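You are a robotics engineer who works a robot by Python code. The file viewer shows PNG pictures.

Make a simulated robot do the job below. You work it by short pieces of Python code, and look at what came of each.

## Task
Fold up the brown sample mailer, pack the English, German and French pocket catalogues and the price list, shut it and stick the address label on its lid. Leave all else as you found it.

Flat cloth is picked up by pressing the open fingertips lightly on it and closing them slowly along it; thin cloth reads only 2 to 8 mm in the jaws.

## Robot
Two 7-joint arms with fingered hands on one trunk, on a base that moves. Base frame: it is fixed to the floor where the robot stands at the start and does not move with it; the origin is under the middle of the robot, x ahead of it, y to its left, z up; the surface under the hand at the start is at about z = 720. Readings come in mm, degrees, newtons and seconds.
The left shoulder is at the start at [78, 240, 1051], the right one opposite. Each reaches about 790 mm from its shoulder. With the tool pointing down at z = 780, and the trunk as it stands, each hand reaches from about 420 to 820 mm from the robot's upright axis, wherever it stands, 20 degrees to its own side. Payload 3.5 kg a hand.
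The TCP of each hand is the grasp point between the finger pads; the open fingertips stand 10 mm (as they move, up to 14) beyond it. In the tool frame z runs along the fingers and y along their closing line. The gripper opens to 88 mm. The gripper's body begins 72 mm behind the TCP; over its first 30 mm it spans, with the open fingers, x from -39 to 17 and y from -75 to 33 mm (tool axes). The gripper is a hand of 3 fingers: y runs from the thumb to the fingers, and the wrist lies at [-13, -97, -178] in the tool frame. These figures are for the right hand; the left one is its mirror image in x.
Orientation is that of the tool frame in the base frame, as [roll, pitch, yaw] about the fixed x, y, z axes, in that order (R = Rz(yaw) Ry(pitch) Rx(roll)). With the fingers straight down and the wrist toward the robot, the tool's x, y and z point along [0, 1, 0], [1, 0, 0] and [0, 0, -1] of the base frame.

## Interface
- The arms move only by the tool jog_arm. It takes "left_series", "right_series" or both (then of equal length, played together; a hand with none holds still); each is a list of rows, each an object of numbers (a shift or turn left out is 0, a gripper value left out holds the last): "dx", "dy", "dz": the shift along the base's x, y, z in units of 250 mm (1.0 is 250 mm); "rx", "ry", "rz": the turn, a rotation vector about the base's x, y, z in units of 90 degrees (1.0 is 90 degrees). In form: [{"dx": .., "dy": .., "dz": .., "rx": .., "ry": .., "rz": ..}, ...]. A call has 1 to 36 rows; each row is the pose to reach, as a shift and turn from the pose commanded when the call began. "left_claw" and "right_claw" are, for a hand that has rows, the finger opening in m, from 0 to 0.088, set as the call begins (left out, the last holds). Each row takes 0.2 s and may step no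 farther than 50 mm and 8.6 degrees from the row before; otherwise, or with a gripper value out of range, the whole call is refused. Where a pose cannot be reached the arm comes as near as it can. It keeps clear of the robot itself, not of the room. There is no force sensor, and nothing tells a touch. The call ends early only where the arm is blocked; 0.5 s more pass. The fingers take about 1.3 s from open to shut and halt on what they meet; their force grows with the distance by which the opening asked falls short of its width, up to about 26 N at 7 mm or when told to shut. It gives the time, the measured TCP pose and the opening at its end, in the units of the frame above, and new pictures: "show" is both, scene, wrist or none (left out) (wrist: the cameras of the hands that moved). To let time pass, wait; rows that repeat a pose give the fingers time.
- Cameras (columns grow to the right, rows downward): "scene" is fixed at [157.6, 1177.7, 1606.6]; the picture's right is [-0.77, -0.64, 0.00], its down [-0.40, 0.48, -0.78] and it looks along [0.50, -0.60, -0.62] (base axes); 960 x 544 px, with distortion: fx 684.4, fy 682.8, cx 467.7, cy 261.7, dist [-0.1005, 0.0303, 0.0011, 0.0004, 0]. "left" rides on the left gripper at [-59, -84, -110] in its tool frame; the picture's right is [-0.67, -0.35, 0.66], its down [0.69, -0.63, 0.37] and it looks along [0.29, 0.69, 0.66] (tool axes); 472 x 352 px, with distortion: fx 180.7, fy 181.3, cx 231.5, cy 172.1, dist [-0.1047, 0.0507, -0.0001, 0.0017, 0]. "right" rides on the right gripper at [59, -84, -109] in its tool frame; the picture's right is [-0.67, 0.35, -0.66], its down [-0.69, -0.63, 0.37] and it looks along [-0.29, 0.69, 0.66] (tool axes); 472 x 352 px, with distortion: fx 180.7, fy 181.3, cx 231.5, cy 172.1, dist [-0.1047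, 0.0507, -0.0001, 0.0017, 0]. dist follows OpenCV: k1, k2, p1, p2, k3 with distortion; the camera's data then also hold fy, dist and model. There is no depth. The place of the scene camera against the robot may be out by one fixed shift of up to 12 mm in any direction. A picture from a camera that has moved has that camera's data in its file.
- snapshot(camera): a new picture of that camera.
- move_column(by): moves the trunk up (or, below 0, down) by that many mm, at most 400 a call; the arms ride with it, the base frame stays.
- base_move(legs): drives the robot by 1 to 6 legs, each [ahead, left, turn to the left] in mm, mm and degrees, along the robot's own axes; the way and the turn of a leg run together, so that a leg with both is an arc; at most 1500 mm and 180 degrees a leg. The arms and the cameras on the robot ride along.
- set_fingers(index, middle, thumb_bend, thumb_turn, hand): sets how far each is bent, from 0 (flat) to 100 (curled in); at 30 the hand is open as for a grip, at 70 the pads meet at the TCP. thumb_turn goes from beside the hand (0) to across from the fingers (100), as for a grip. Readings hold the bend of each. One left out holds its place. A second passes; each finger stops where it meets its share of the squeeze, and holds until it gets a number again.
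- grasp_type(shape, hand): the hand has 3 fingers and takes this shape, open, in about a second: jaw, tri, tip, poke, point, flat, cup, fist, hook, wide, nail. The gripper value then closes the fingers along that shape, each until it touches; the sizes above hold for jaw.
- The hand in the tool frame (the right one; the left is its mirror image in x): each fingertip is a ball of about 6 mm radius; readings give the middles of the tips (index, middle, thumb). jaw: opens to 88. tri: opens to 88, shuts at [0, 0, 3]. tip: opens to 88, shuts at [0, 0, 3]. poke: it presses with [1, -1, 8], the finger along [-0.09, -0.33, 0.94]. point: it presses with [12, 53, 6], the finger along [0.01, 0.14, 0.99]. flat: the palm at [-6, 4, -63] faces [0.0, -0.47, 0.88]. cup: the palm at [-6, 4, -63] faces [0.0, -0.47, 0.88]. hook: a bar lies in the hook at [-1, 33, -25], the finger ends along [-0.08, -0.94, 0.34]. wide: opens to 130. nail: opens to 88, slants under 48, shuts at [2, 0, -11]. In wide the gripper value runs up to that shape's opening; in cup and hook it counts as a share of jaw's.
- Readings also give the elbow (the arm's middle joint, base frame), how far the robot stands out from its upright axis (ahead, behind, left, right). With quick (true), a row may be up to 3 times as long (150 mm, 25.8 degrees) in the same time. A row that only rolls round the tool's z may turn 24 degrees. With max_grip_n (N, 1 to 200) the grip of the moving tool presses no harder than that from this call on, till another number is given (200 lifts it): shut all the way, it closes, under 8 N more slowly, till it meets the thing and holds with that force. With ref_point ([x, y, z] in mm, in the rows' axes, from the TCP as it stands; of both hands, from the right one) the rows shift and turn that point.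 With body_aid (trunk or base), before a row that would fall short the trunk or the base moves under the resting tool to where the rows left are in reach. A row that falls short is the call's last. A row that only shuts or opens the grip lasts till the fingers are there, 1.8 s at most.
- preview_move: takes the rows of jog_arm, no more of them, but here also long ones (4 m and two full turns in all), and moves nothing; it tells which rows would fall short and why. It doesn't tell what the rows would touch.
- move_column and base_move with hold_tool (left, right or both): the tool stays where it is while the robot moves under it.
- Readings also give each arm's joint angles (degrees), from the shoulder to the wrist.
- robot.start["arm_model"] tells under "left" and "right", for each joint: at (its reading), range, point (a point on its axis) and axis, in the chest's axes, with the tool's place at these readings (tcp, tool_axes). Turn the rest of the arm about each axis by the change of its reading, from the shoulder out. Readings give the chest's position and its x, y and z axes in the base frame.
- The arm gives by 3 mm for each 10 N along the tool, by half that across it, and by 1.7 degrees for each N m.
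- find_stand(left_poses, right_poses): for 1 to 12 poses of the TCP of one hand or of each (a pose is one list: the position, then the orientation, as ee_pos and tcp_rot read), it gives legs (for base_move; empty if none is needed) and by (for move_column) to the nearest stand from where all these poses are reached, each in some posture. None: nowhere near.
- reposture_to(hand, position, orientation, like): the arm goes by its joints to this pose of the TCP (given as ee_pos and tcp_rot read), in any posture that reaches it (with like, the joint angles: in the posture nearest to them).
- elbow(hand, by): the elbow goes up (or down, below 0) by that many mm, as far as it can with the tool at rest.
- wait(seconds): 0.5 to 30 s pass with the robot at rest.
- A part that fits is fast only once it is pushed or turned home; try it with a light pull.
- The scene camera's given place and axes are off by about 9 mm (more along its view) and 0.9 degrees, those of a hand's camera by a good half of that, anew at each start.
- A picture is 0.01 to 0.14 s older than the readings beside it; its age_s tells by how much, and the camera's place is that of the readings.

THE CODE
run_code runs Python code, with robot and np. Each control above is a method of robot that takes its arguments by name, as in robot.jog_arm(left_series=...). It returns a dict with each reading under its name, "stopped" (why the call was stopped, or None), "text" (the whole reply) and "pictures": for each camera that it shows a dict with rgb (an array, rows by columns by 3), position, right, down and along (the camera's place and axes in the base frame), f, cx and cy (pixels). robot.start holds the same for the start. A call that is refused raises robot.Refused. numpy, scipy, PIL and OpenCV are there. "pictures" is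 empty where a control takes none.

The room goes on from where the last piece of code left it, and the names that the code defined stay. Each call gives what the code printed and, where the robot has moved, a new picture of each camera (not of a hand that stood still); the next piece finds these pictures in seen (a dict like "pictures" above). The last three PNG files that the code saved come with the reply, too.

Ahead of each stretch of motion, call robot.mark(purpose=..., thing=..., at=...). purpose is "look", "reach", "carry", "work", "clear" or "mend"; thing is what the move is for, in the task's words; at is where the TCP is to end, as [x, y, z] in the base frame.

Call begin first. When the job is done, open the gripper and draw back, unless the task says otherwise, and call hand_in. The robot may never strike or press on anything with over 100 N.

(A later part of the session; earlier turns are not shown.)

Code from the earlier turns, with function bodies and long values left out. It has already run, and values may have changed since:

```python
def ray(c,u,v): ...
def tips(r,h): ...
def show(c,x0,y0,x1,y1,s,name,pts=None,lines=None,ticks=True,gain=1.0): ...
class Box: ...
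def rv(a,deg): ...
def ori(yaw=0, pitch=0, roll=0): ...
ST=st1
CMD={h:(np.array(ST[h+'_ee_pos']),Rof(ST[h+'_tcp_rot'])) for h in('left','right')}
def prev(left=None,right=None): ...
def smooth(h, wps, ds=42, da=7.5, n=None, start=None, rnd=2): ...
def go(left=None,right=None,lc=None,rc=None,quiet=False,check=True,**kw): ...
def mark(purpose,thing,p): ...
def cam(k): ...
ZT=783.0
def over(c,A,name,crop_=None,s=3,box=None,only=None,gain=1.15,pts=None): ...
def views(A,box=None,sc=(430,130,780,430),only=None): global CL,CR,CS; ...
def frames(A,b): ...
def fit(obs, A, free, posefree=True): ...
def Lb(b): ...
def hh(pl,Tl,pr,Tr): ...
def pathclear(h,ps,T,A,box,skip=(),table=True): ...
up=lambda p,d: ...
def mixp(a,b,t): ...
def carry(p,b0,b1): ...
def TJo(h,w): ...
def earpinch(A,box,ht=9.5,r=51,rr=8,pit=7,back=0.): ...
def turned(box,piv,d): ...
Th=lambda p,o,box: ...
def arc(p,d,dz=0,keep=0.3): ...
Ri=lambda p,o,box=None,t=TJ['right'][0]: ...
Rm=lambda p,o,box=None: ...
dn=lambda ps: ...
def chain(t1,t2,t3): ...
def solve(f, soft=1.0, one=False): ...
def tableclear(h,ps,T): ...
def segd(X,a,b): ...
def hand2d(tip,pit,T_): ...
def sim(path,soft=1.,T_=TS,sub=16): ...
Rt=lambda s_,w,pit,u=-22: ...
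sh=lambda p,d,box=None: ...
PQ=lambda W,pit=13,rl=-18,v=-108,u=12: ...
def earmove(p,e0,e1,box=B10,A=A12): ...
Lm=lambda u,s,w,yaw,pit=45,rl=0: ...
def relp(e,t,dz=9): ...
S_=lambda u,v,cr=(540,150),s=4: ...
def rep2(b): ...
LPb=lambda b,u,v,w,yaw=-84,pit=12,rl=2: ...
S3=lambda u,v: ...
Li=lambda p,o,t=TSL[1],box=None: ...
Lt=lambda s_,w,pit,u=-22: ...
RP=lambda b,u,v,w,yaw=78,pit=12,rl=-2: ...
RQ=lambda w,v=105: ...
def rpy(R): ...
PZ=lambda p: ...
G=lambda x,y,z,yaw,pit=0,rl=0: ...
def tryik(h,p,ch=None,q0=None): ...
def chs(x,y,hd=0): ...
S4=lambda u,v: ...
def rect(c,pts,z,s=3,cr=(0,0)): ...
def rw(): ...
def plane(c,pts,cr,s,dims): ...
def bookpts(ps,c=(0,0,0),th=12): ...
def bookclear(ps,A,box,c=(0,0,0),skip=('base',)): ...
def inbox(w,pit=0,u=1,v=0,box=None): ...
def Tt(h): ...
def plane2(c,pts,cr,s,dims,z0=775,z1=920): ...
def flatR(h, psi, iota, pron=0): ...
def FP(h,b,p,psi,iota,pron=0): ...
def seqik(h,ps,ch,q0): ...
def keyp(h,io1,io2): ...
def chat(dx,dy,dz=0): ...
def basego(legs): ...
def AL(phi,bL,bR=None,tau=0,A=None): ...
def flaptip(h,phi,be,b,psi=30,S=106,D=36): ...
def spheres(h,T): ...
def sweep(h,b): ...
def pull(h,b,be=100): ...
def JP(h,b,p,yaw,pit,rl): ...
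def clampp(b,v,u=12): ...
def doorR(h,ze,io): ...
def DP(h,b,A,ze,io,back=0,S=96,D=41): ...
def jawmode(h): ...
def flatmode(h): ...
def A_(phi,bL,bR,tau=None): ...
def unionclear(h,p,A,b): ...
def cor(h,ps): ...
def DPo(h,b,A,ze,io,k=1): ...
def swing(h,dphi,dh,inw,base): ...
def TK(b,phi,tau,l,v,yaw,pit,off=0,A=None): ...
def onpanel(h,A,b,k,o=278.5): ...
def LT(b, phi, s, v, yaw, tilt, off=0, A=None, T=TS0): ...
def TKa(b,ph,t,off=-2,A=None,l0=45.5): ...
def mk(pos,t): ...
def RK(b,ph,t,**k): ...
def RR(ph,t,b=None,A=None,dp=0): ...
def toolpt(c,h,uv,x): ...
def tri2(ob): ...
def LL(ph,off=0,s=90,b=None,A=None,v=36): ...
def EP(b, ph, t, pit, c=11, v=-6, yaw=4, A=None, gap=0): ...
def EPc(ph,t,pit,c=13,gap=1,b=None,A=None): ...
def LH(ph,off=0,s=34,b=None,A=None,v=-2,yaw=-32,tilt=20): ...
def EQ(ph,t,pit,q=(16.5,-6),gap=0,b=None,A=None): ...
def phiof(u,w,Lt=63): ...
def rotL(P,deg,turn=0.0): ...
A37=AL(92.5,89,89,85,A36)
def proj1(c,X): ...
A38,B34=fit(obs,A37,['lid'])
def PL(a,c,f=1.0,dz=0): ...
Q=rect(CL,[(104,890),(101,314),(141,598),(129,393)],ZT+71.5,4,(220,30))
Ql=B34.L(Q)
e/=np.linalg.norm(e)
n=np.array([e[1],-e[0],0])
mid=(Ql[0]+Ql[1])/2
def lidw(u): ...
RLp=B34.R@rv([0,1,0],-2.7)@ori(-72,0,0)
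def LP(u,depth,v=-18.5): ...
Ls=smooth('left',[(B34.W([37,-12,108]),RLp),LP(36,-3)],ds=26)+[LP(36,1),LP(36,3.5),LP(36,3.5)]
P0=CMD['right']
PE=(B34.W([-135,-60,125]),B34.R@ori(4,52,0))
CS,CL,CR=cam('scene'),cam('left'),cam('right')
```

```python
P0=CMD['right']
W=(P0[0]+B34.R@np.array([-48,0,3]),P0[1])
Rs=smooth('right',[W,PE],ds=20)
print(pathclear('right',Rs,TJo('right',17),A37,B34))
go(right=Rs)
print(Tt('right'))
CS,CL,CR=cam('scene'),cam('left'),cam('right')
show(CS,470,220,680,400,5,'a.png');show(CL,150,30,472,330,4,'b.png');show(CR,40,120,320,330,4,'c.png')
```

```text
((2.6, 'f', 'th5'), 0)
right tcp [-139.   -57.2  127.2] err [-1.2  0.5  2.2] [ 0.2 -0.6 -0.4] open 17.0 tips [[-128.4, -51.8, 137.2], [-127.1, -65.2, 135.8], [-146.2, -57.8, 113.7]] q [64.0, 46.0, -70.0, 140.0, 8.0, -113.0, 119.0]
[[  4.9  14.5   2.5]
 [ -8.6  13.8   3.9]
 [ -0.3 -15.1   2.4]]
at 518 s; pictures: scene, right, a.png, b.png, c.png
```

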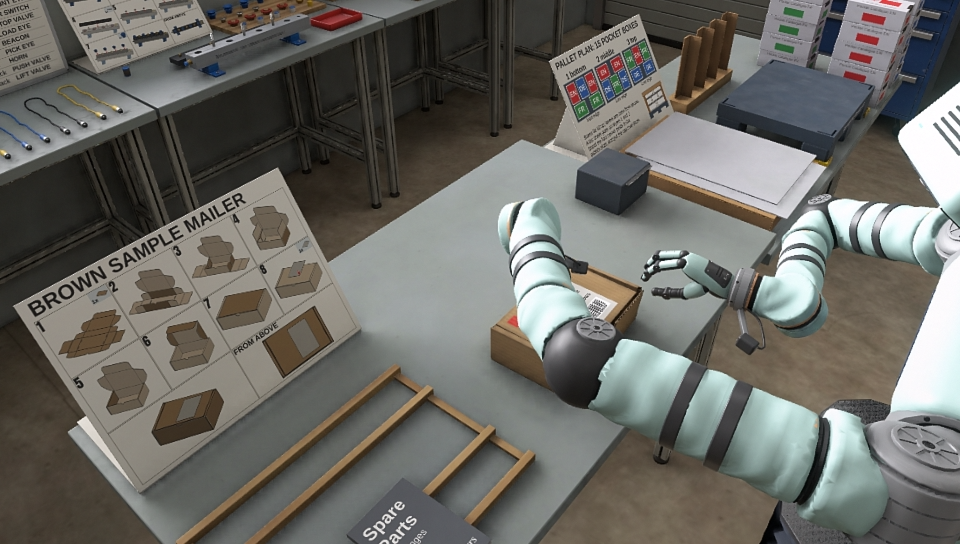

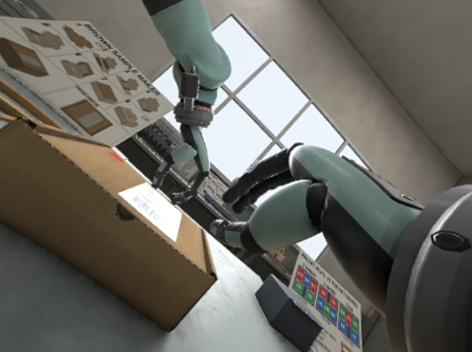

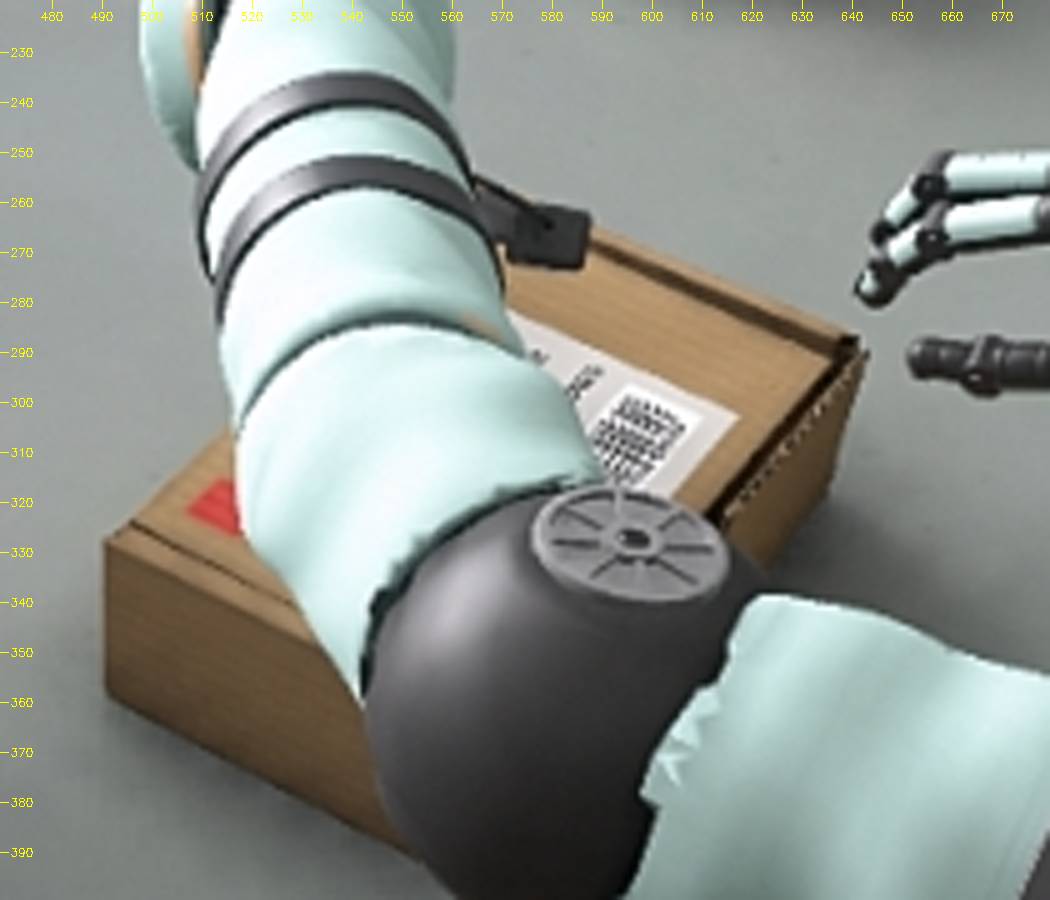

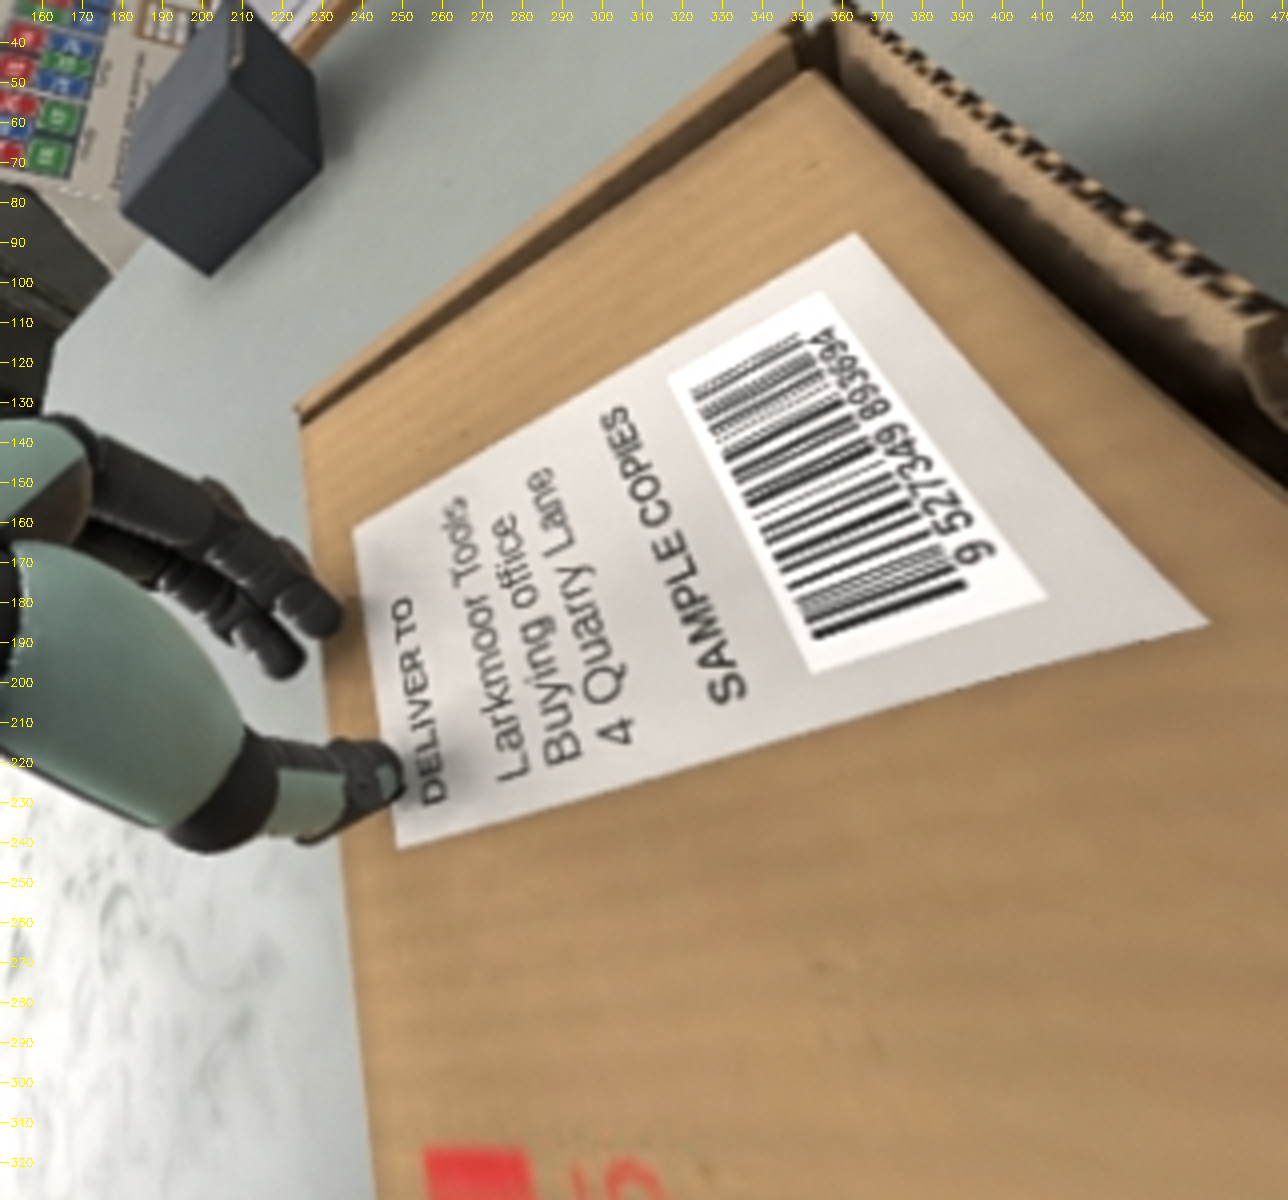

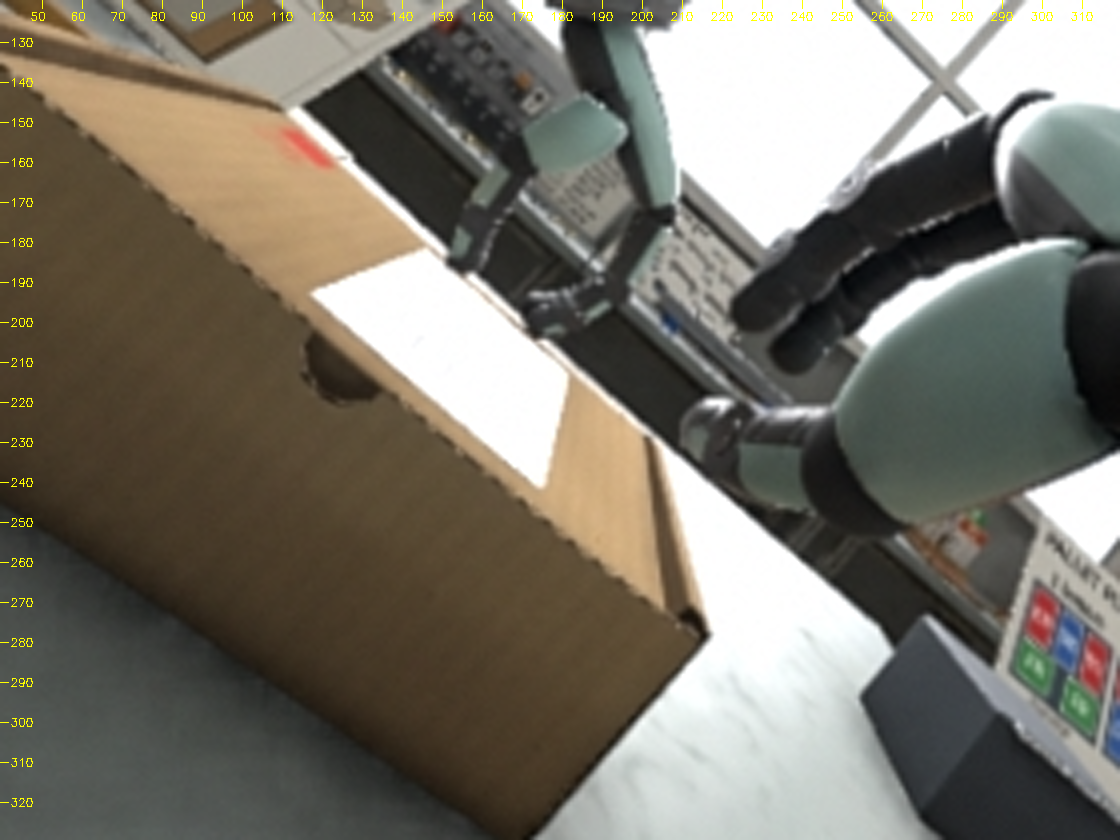

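```python
B=Box(560,455,3,ZT)
Lc=lambda u,v:(CL,(150+u/4,30+v/4)); Rc=lambda u,v:(CR,(40+u/4,120+v/4)); Sc=lambda u,v:(CS,(470+u/5,220+v/5))
obs=[(*Lc(302,424),'lid',(140.5,-100)),(*Lc(812,70),'lid',(278.5,-100)),(*Lc(372,1150),'lid',(140.5,-50),(140.5,50)),(*Lc(1250,462),'lid',(278.5,-50),(278.5,50)),
     (*Rc(286,110),'lid',(140.5,100)),(*Rc(644,437),'lid',(140.5,-100)),(*Sc(108,692),'base',(71,111)),(*Sc(133,520),'lid',(140.5,100)),(*Sc(828,372),'lid',(278.5,-100)),(*Sc(828,497),'base',(-71,-109)),
     (*Sc(868,354),'f',(-139.5,-107)),(*Rc(700,637),'f',(-139.5,-107)),(*Rc(150,190),'f',(-139.5,-50),(-139.5,50)),(*Lc(1000,142),'f',(-139.5,-50),(-139.5,50)),(*Lc(1220,292),'f',(-139.5,-50),(-139.5,50)),
     (*Rc(100,560),'base',(-71,-50),(-71,50)),(*Rc(450,790),'base',(-71,-50),(-71,50))]
A39,B35=fit(obs,A37,['lid','f'])
print('phi',A39['lid']+A39['b']-90)
Fl=frames(A39,B35)['lid']
def onlid(c,uv):
    d=ray(c,*uv);o=c['position'];n=Fl[:3,2];P=(Fl@[200,0,0,1])[:3];return B35.L(o+d*((P-o)@n)/(d@n))
LB=np.array([onlid(*Lc(*q)) for q in[(397,849),(353,528),(857,232),(1211,624)]]); print(LB.round(1),LB.mean(0).round(1))
print(rep2(B35))
over(CS,A39,'a.png',(470,170,740,430),4,B35,None);over(CL,A39,'b.png',None,3,B35,None);over(CR,A39,'c.png',None,3,B35,None)
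```

```text
shift [-1.8  2.2 -0.8] pose [558.2 457.2 783. ] 2.2 {'lid': np.float64(92.7), 'f': np.float64(86.0)} res [0.6 2.  0.6 1.4 0.4 1.5 0.8 1.4 2.9 1.4 1.3 1.4 0.9 1.6 0.3 0.9 3.1]
phi 92.41274559517757
[[ 57.4  19.2  70.9]
 [ 57.9 -56.   70.9]
 [-55.2 -58.9  66.2]
 [-56.4  16.9  66.1]] [  0.9 -19.7  68.5]
left err [-2.2  0.1  1.7] 28.9 [57.0, 57.0, 56.0, 100.0] [[66.9, -33.4, 76.3], [80.3, -28.1, 76.3], [56.4, 5.0, 77.3]]
right err [-1.3  0.4  2.2] 17.0 [62.0, 62.0, 62.0, 100.0] [[-93.0, -58.1, 137.2], [-90.7, -71.5, 135.8], [-110.3, -65.4, 113.7]]
None
at 518 s; pictures: a.png, b.png, c.png
```

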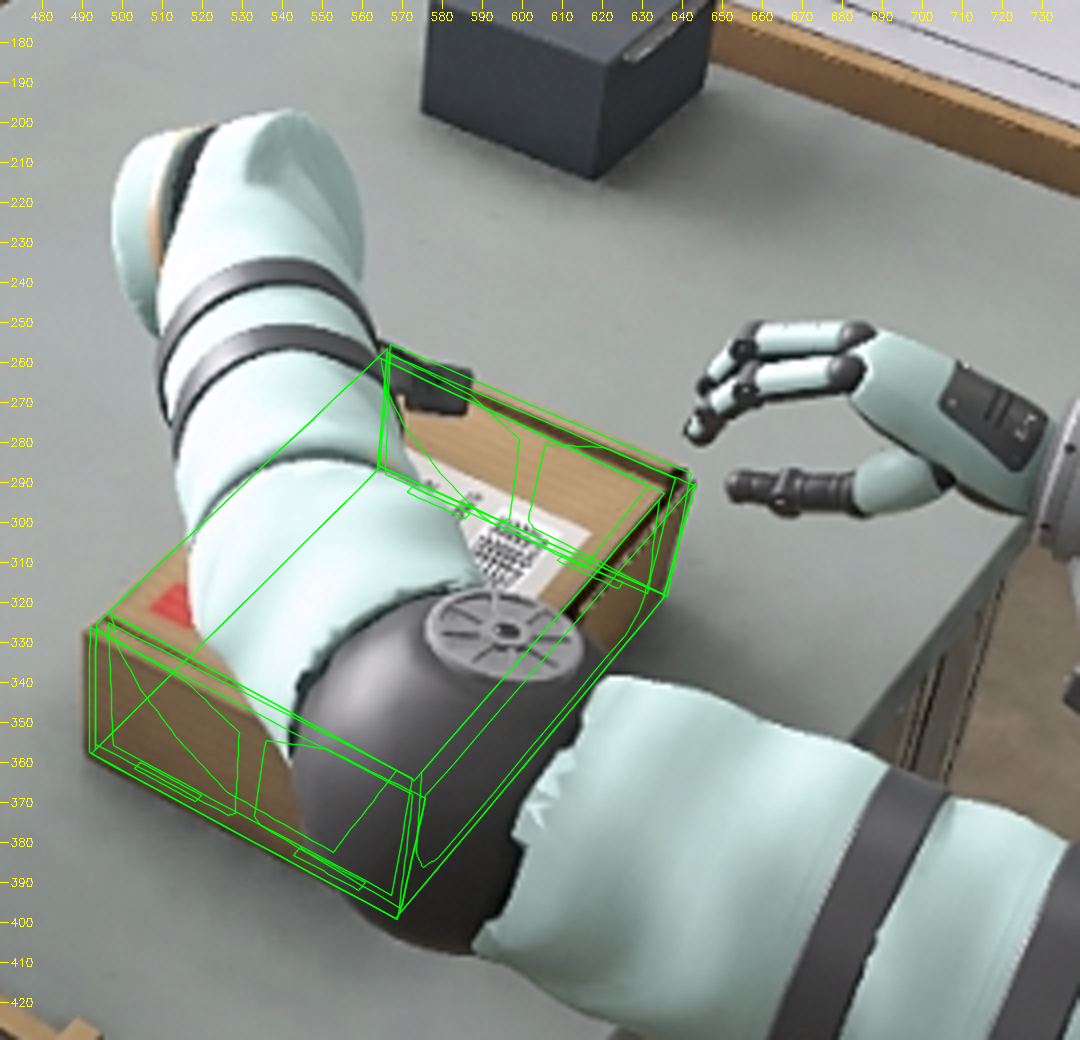

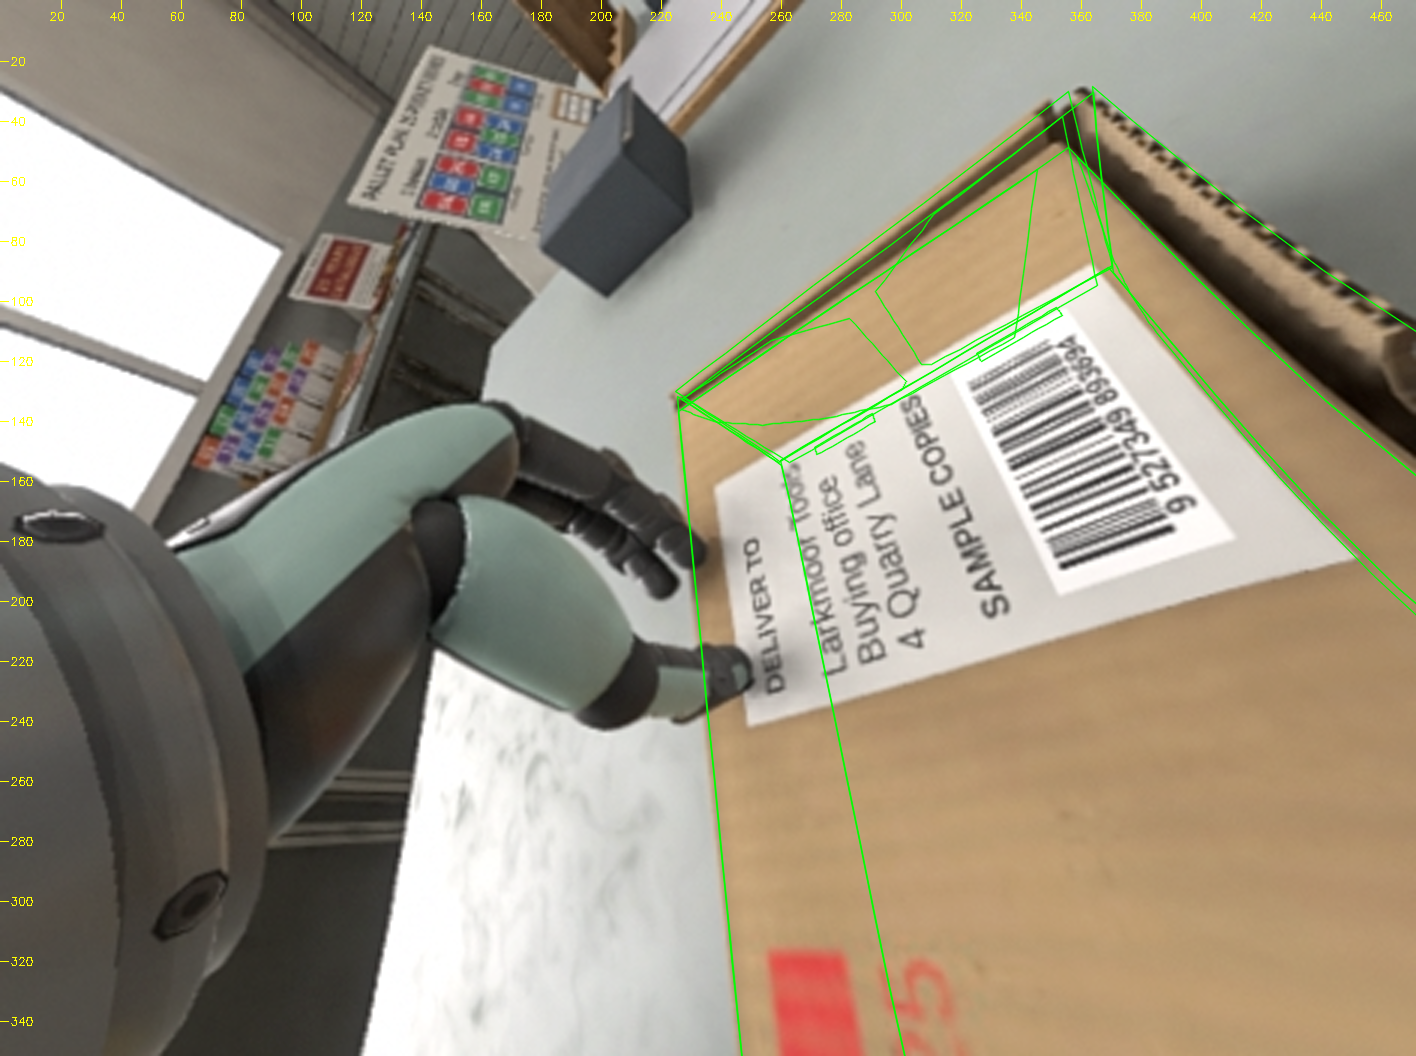

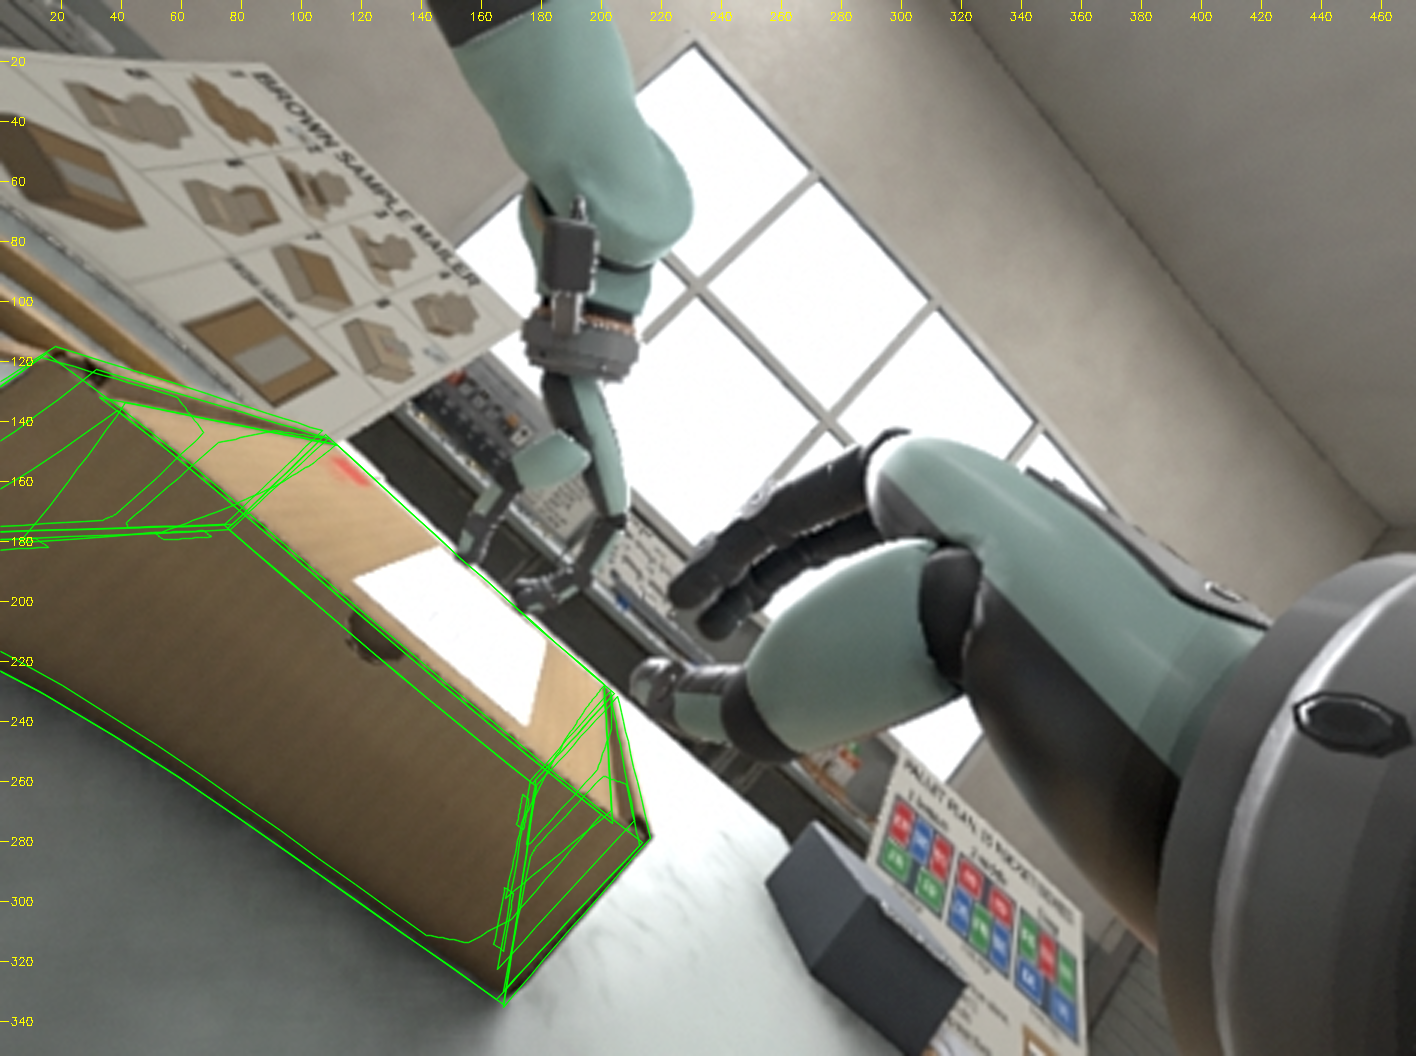

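```python
RLp=B35.R@rv([0,1,0],-2.4)@ori(-72,0,0)
def LP(u,depth,v=-19.5): return (B35.W([u+1,v,70.9-(57-u)*0.042+5.6+3.2-depth]),RLp)
Ls=[LP(60,-2,-16),LP(45,-1.5),LP(41,2),LP(38,3.2),LP(26,3.2),LP(12,3.2),LP(0,3.2)]
PRend=G(425,270,965,8,40)
Rs=smooth('right',[PRend],n=len(Ls))
print(len(Rs),prev(left=Ls,right=Rs))
print(hh(LP(-42,4),TJo('left',28),PRend,TJo('right',80)))
mark('work','address label',Ls[-1])
go(left=Ls,right=Rs,rc=80)
print(rep2(B35),Tt('left'))
views(A39,B35,sc=(470,170,740,430))
```

```text
7 right hand would fall short: row 2, 3, 4, 5, 6, 7 (row 2: joint 4 at its end (1 is at the shoulder); short by 10.0 mm and 1.0 degrees; the last pose is in reach with the trunk moved by 50.0 mm; with body_aid the robot looks for a place from which the rows are in reach)
left fingertips at the last pose, as now bent (base frame): [[561.0, 418.0, 854.0], [574.0, 423.0, 855.0], [552.0, 458.0, 855.0]]
right fingertips at the last pose, as now bent (base frame): [[437.0, 278.0, 974.0], [439.0, 264.0, 972.0], [415.0, 270.0, 954.0]]
(143.8, 'idx0', 'idx7')
PREVIEW right hand would fall short: row 2, 3, 4, 5, 6, 7 (row 2: joint 4 at its end (1 is at the shoulder); short by 10.0 mm and 1.0 degrees; the last pose is in reach with the trunk moved by 50.0 mm; with body_aid the robot looks for a place from which the rows are in reach)
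left fingertips at the last pose, as now bent (base frame): [[561.0, 418.0, 854.0], [574.0, 423.0, 855.0], [552.0, 458.0, 855.0]]
right fingertips at the last pose, as now bent (base frame): [[437.0, 278.0, 974.0], [439.0, 264.0, 972.0], [415.0, 270.0, 954.0]]
Traceback (most recent call last):
  File "code325", line 9, in <module>
    go(left=Ls,right=Rs,rc=80)
    ~~^^^^^^^^^^^^^^^^^^^^^^^^
  File "code18", line 44, in go
    if not t.startswith('every row is in reach'): print('PREVIEW',t); raise RuntimeError('not in reach')
                                                                      ^^^^^^^^^^^^^^^^^^^^^^^^^^^^^^^^^^
RuntimeError: not in reach
at 518 s; pictures: scene
```

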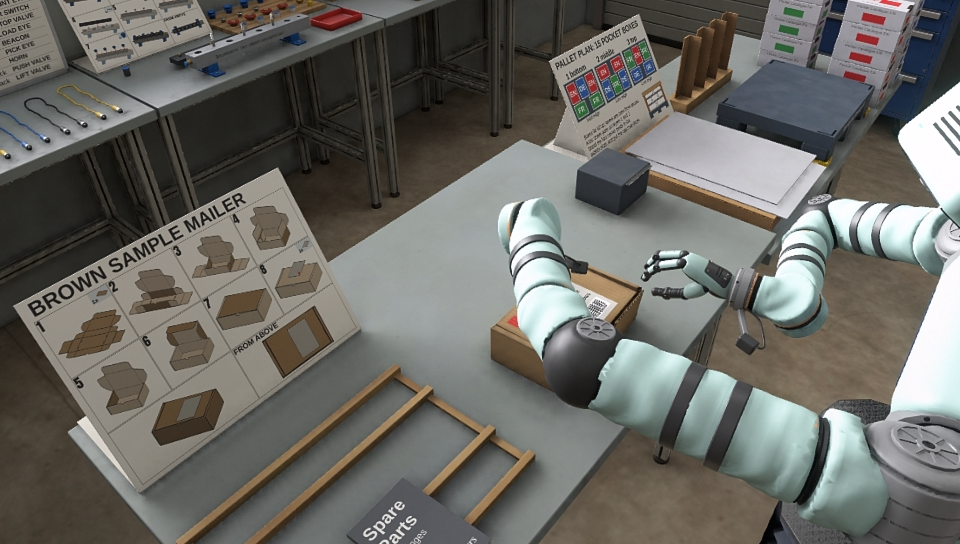

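```python
PRend=G(535,190,965,0,40)
Rs=smooth('right',[PRend],n=len(Ls))
print(len(Rs),prev(left=Ls,right=Rs),pathclear('right',Rs,TJo('right',80),A39,B35))
mark('work','address label',Ls[-1])
go(left=Ls,right=Rs,rc=80)
print(rep2(B35),Tt('left'))
views(A39,B35,sc=(470,170,740,430))
```

```text
7 every row is in reach
left fingertips at the last pose, as now bent (base frame): [[561.0, 418.0, 854.0], [574.0, 423.0, 855.0], [552.0, 458.0, 855.0]]
right fingertips at the last pose, as now bent (base frame): [[548.0, 196.0, 974.0], [548.0, 182.0, 972.0], [525.0, 192.0, 954.0]] ((43.7, 'f', 'th7'), 1)
left tcp [ -4.  -17.   76.5] err [-3.   0.2  2.4] [ 0.3 -0.5  0.2] open 24.3 tips [[-2.5, -35.9, 72.3], [11.0, -33.2, 73.9], [-8.0, 3.0, 73.6]] q [105.0, 44.0, -88.0, 84.0, 115.0, -47.0, 1.0]
right tcp [ -37.9 -262.5  183.7] err [0.9 0.9 1.7] [ 0.4 -0.2 -0. ] open 80.3 tips [[-0.9, -260.0, 211.1], [-1.8, -274.4, 209.0], [-71.8, -260.2, 152.9]] q [68.0, 90.0, -55.0, 136.0, 31.0, -74.0, 113.0]
left err [-3.   0.1  2.4] 24.3 [58.0, 57.0, 59.0, 100.0] [[-0.2, -38.2, 72.3], [13.2, -35.3, 73.9], [-6.3, 0.6, 73.6]]
right err [0.9 0.9 1.7] 80.3 [33.0, 34.0, 34.0, 98.0] [[4.7, -262.3, 211.1], [4.0, -276.7, 209.0], [-66.3, -263.5, 152.9]]
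None [[ -4.4  18.4   4.2]
 [  9.3  19.9   3.3]
 [  2.  -20.3   2.8]]
at 520 s; pictures: scene, right, left, a.png, b.png, c.png
```

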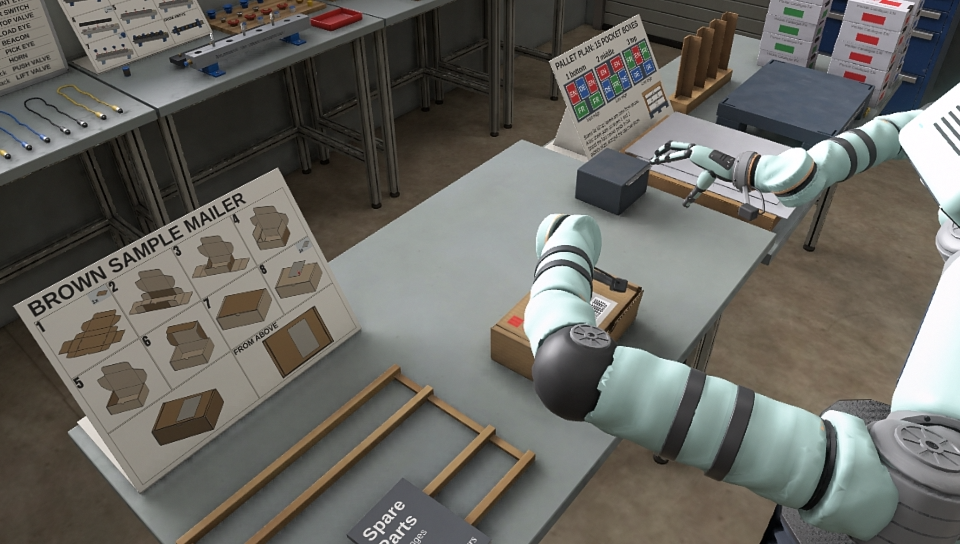

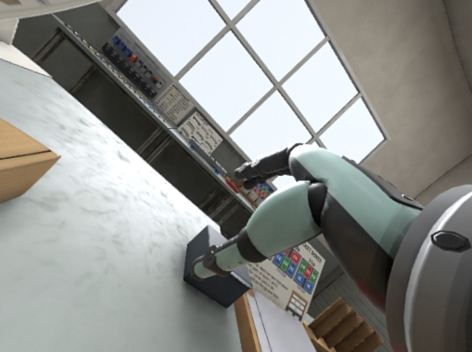

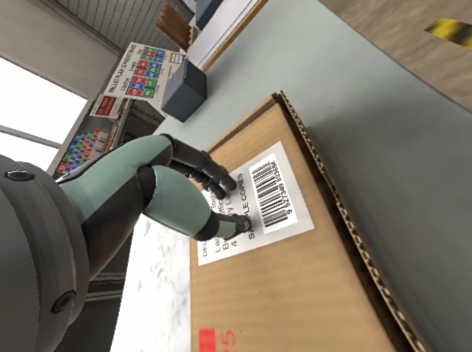

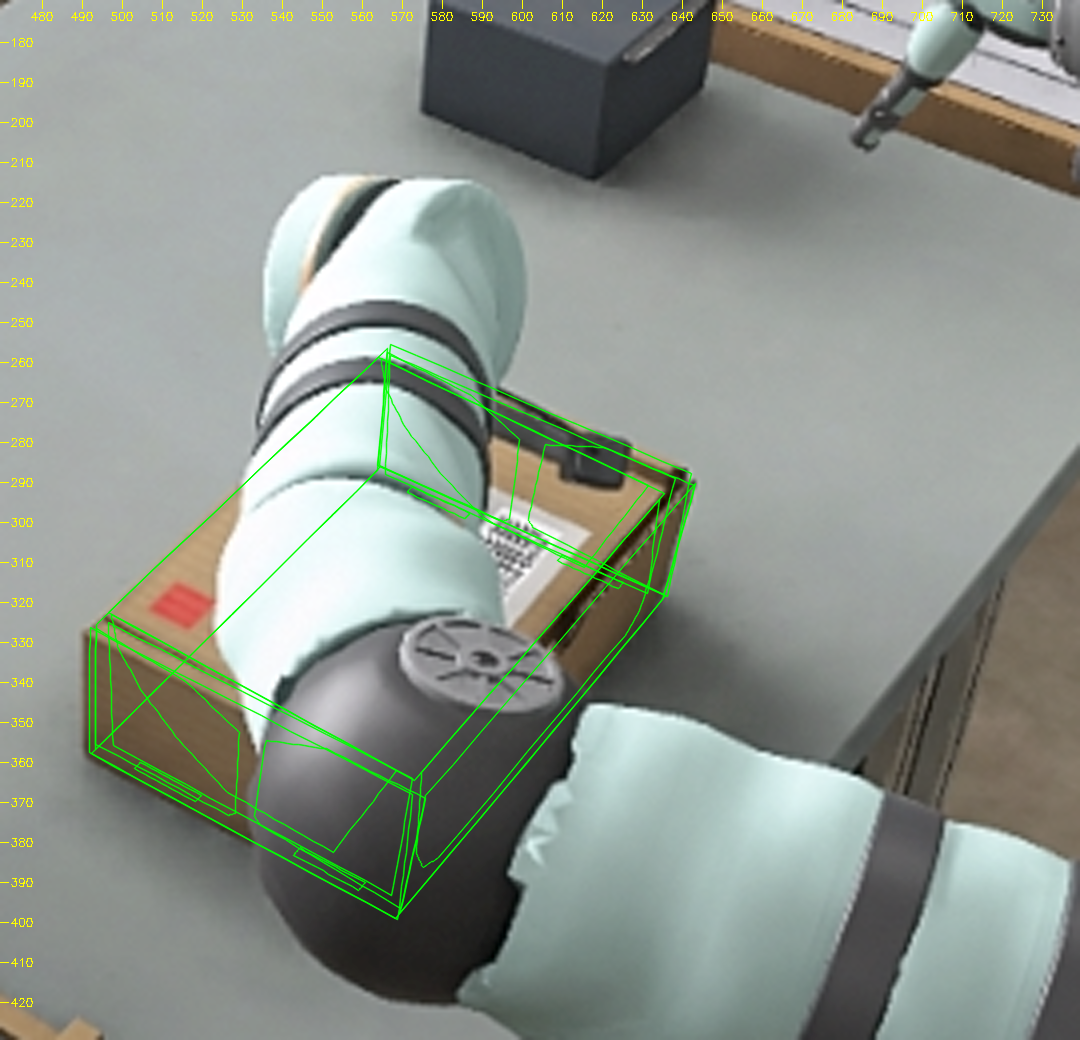

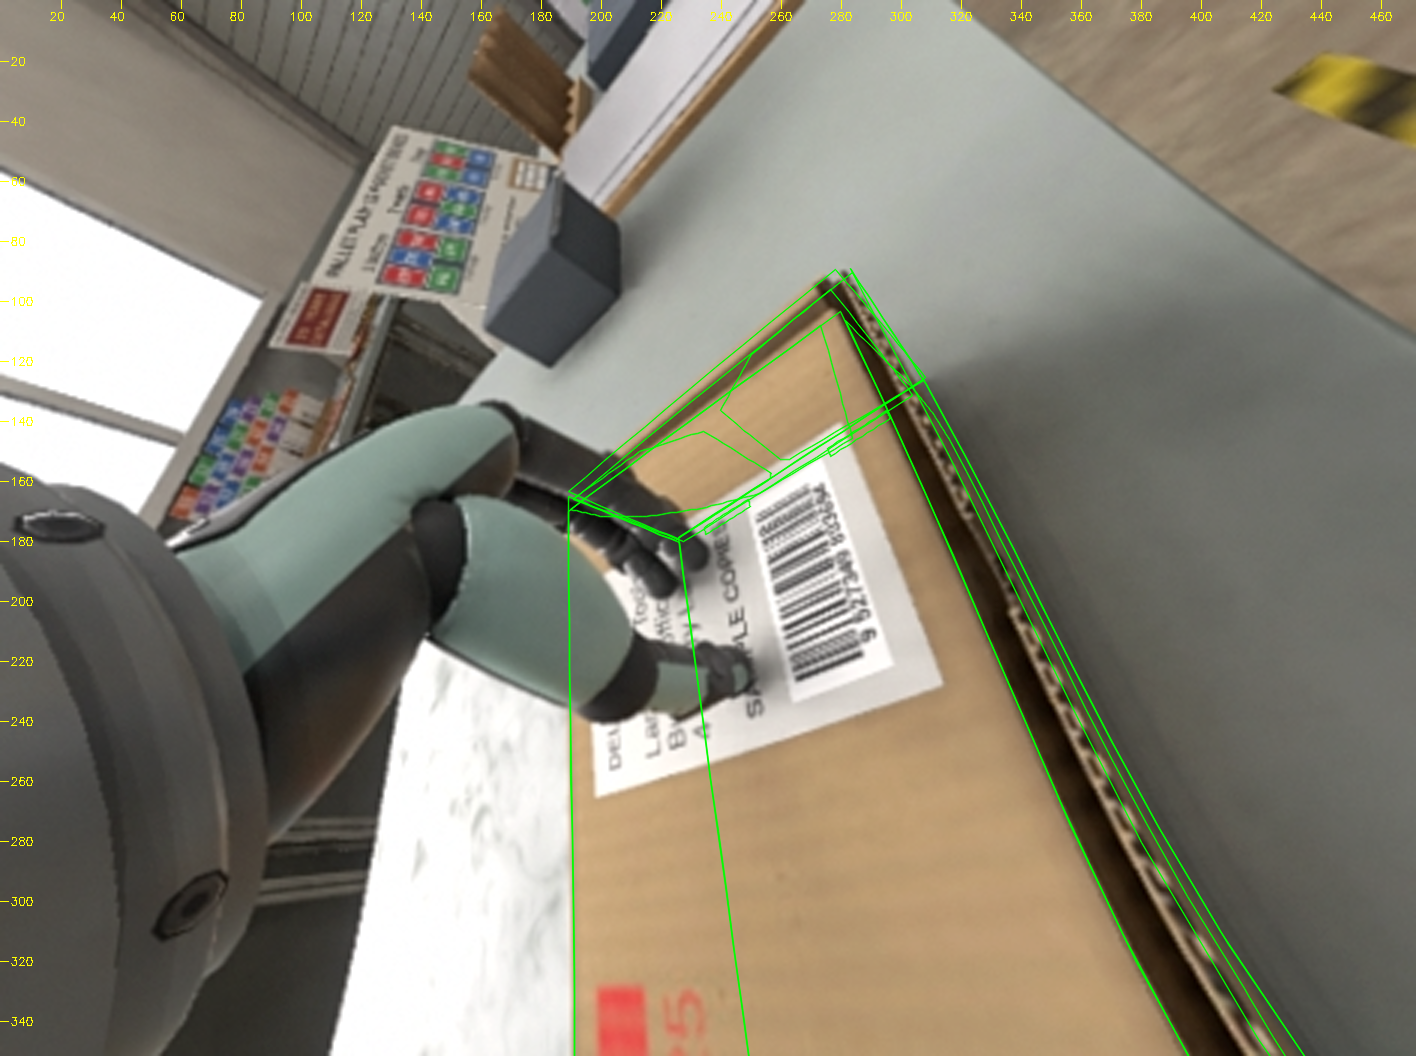

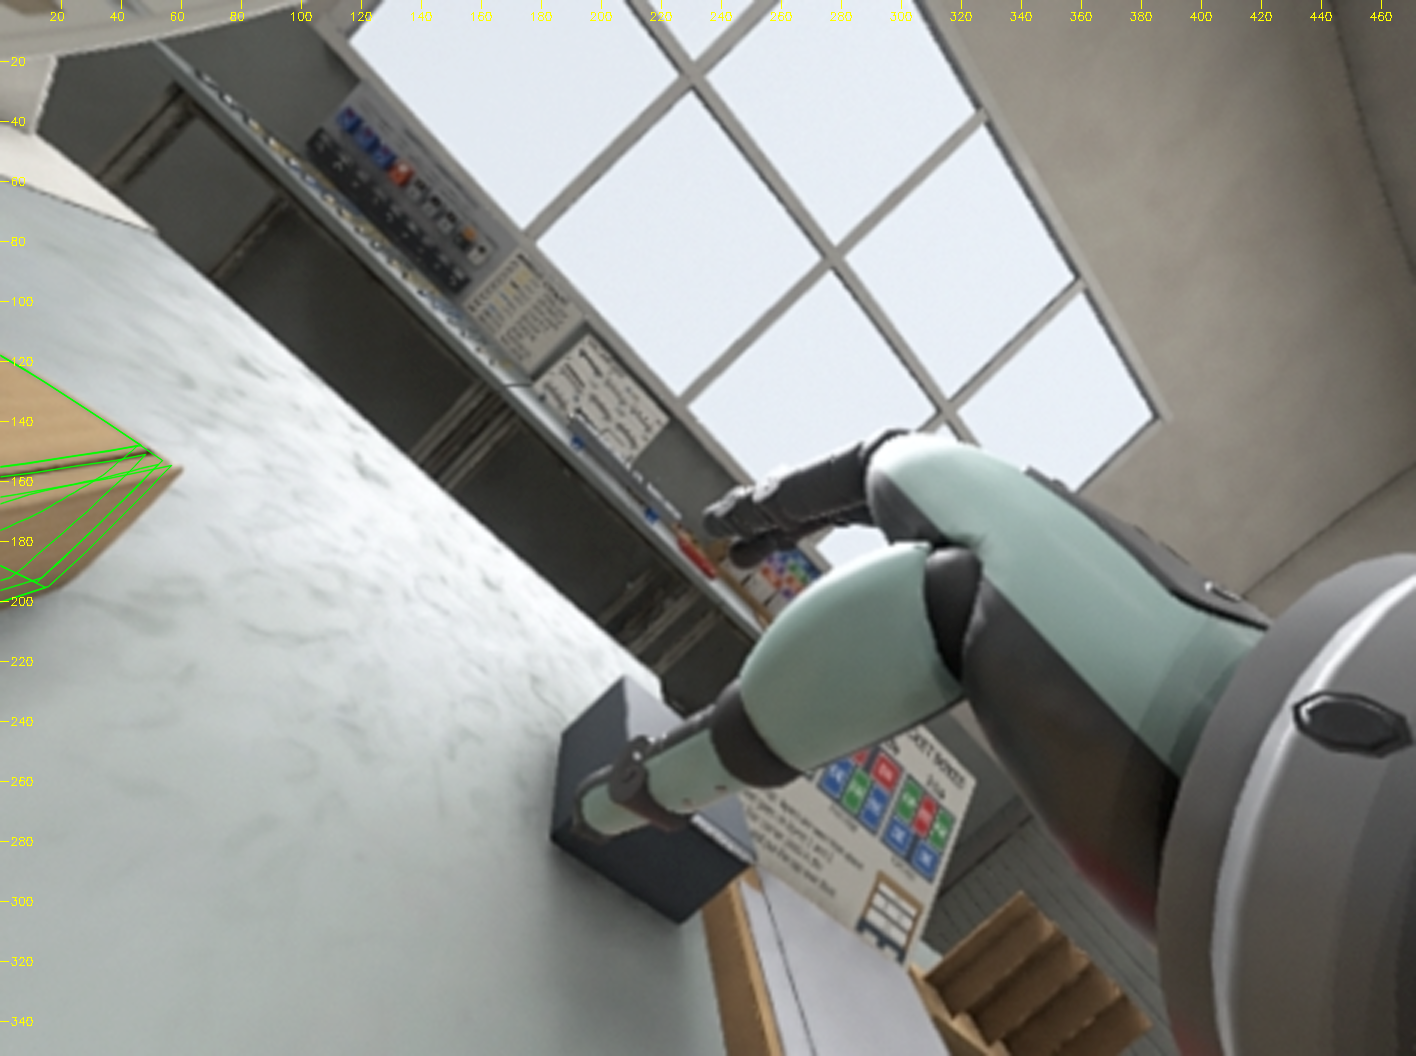

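```python
Ls=[LP(-13,4),LP(-26,4.5),LP(-36,5),LP(-42,5.5)]
go(left=Ls); print(rep2(B35))
Ls=[LP(-41,3),LP(-36,4.5),LP(-24,5.5),LP(-11,5.5),LP(2,5.5),LP(15,5.5),LP(28,5.5),LP(38,5.5),LP(43,5.5)]
mark('work','address label',Ls[-1])
go(left=Ls,lc=42,max_grip_n=200)
print(rep2(B35),Tt('left'))
views(A39,B35,sc=(470,170,740,430))
```

```text
left tcp [-43.  -15.9  75.1] err [0.  0.7 5.1] [ 0.1 -0.6  0.3] open 27.4 tips [[-40.8, -36.4, 71.8], [-28.0, -32.1, 72.6], [-47.2, 3.5, 73.0]] q [108.0, 48.0, -92.0, 96.0, 107.0, -42.0, 12.0]
left err [0.  0.7 5.1] 27.4 [57.0, 57.0, 58.0, 100.0] [[-38.5, -39.3, 71.8], [-25.8, -34.8, 72.6], [-45.5, 0.5, 73.0]]
right err [0.8 1.1 1.4] 80.3 [33.0, 34.0, 34.0, 98.0] [[4.6, -262.1, 210.8], [3.9, -276.5, 208.7], [-66.3, -263.3, 152.6]]
None
left tcp [ 39.7 -18.4  78.9] err [-2.3 -0.6  5.3] [ 0.1 -0.4 -0.1] open 46.3 tips [[43.1, -46.1, 76.0], [57.3, -43.5, 76.4], [30.7, 9.5, 76.7]] q [103.0, 38.0, -83.0, 70.0, 122.0, -54.0, -10.0]
left err [-2.3 -0.6  5.3] 46.3 [50.0, 49.0, 50.0, 100.0] [[45.5, -47.7, 76.0], [59.7, -44.9, 76.4], [32.3, 7.6, 76.7]]
right err [-0.2  1.9  2.4] 80.3 [33.0, 34.0, 34.0, 98.0] [[3.5, -261.2, 211.9], [2.8, -275.6, 209.8], [-67.3, -262.5, 153.4]]
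None [[ -5.   27.4   3.1]
 [  9.3  29.1   3.3]
 [ -0.5 -29.3   1.8]]
at 524 s; pictures: scene, left, a.png, b.png, c.png
```

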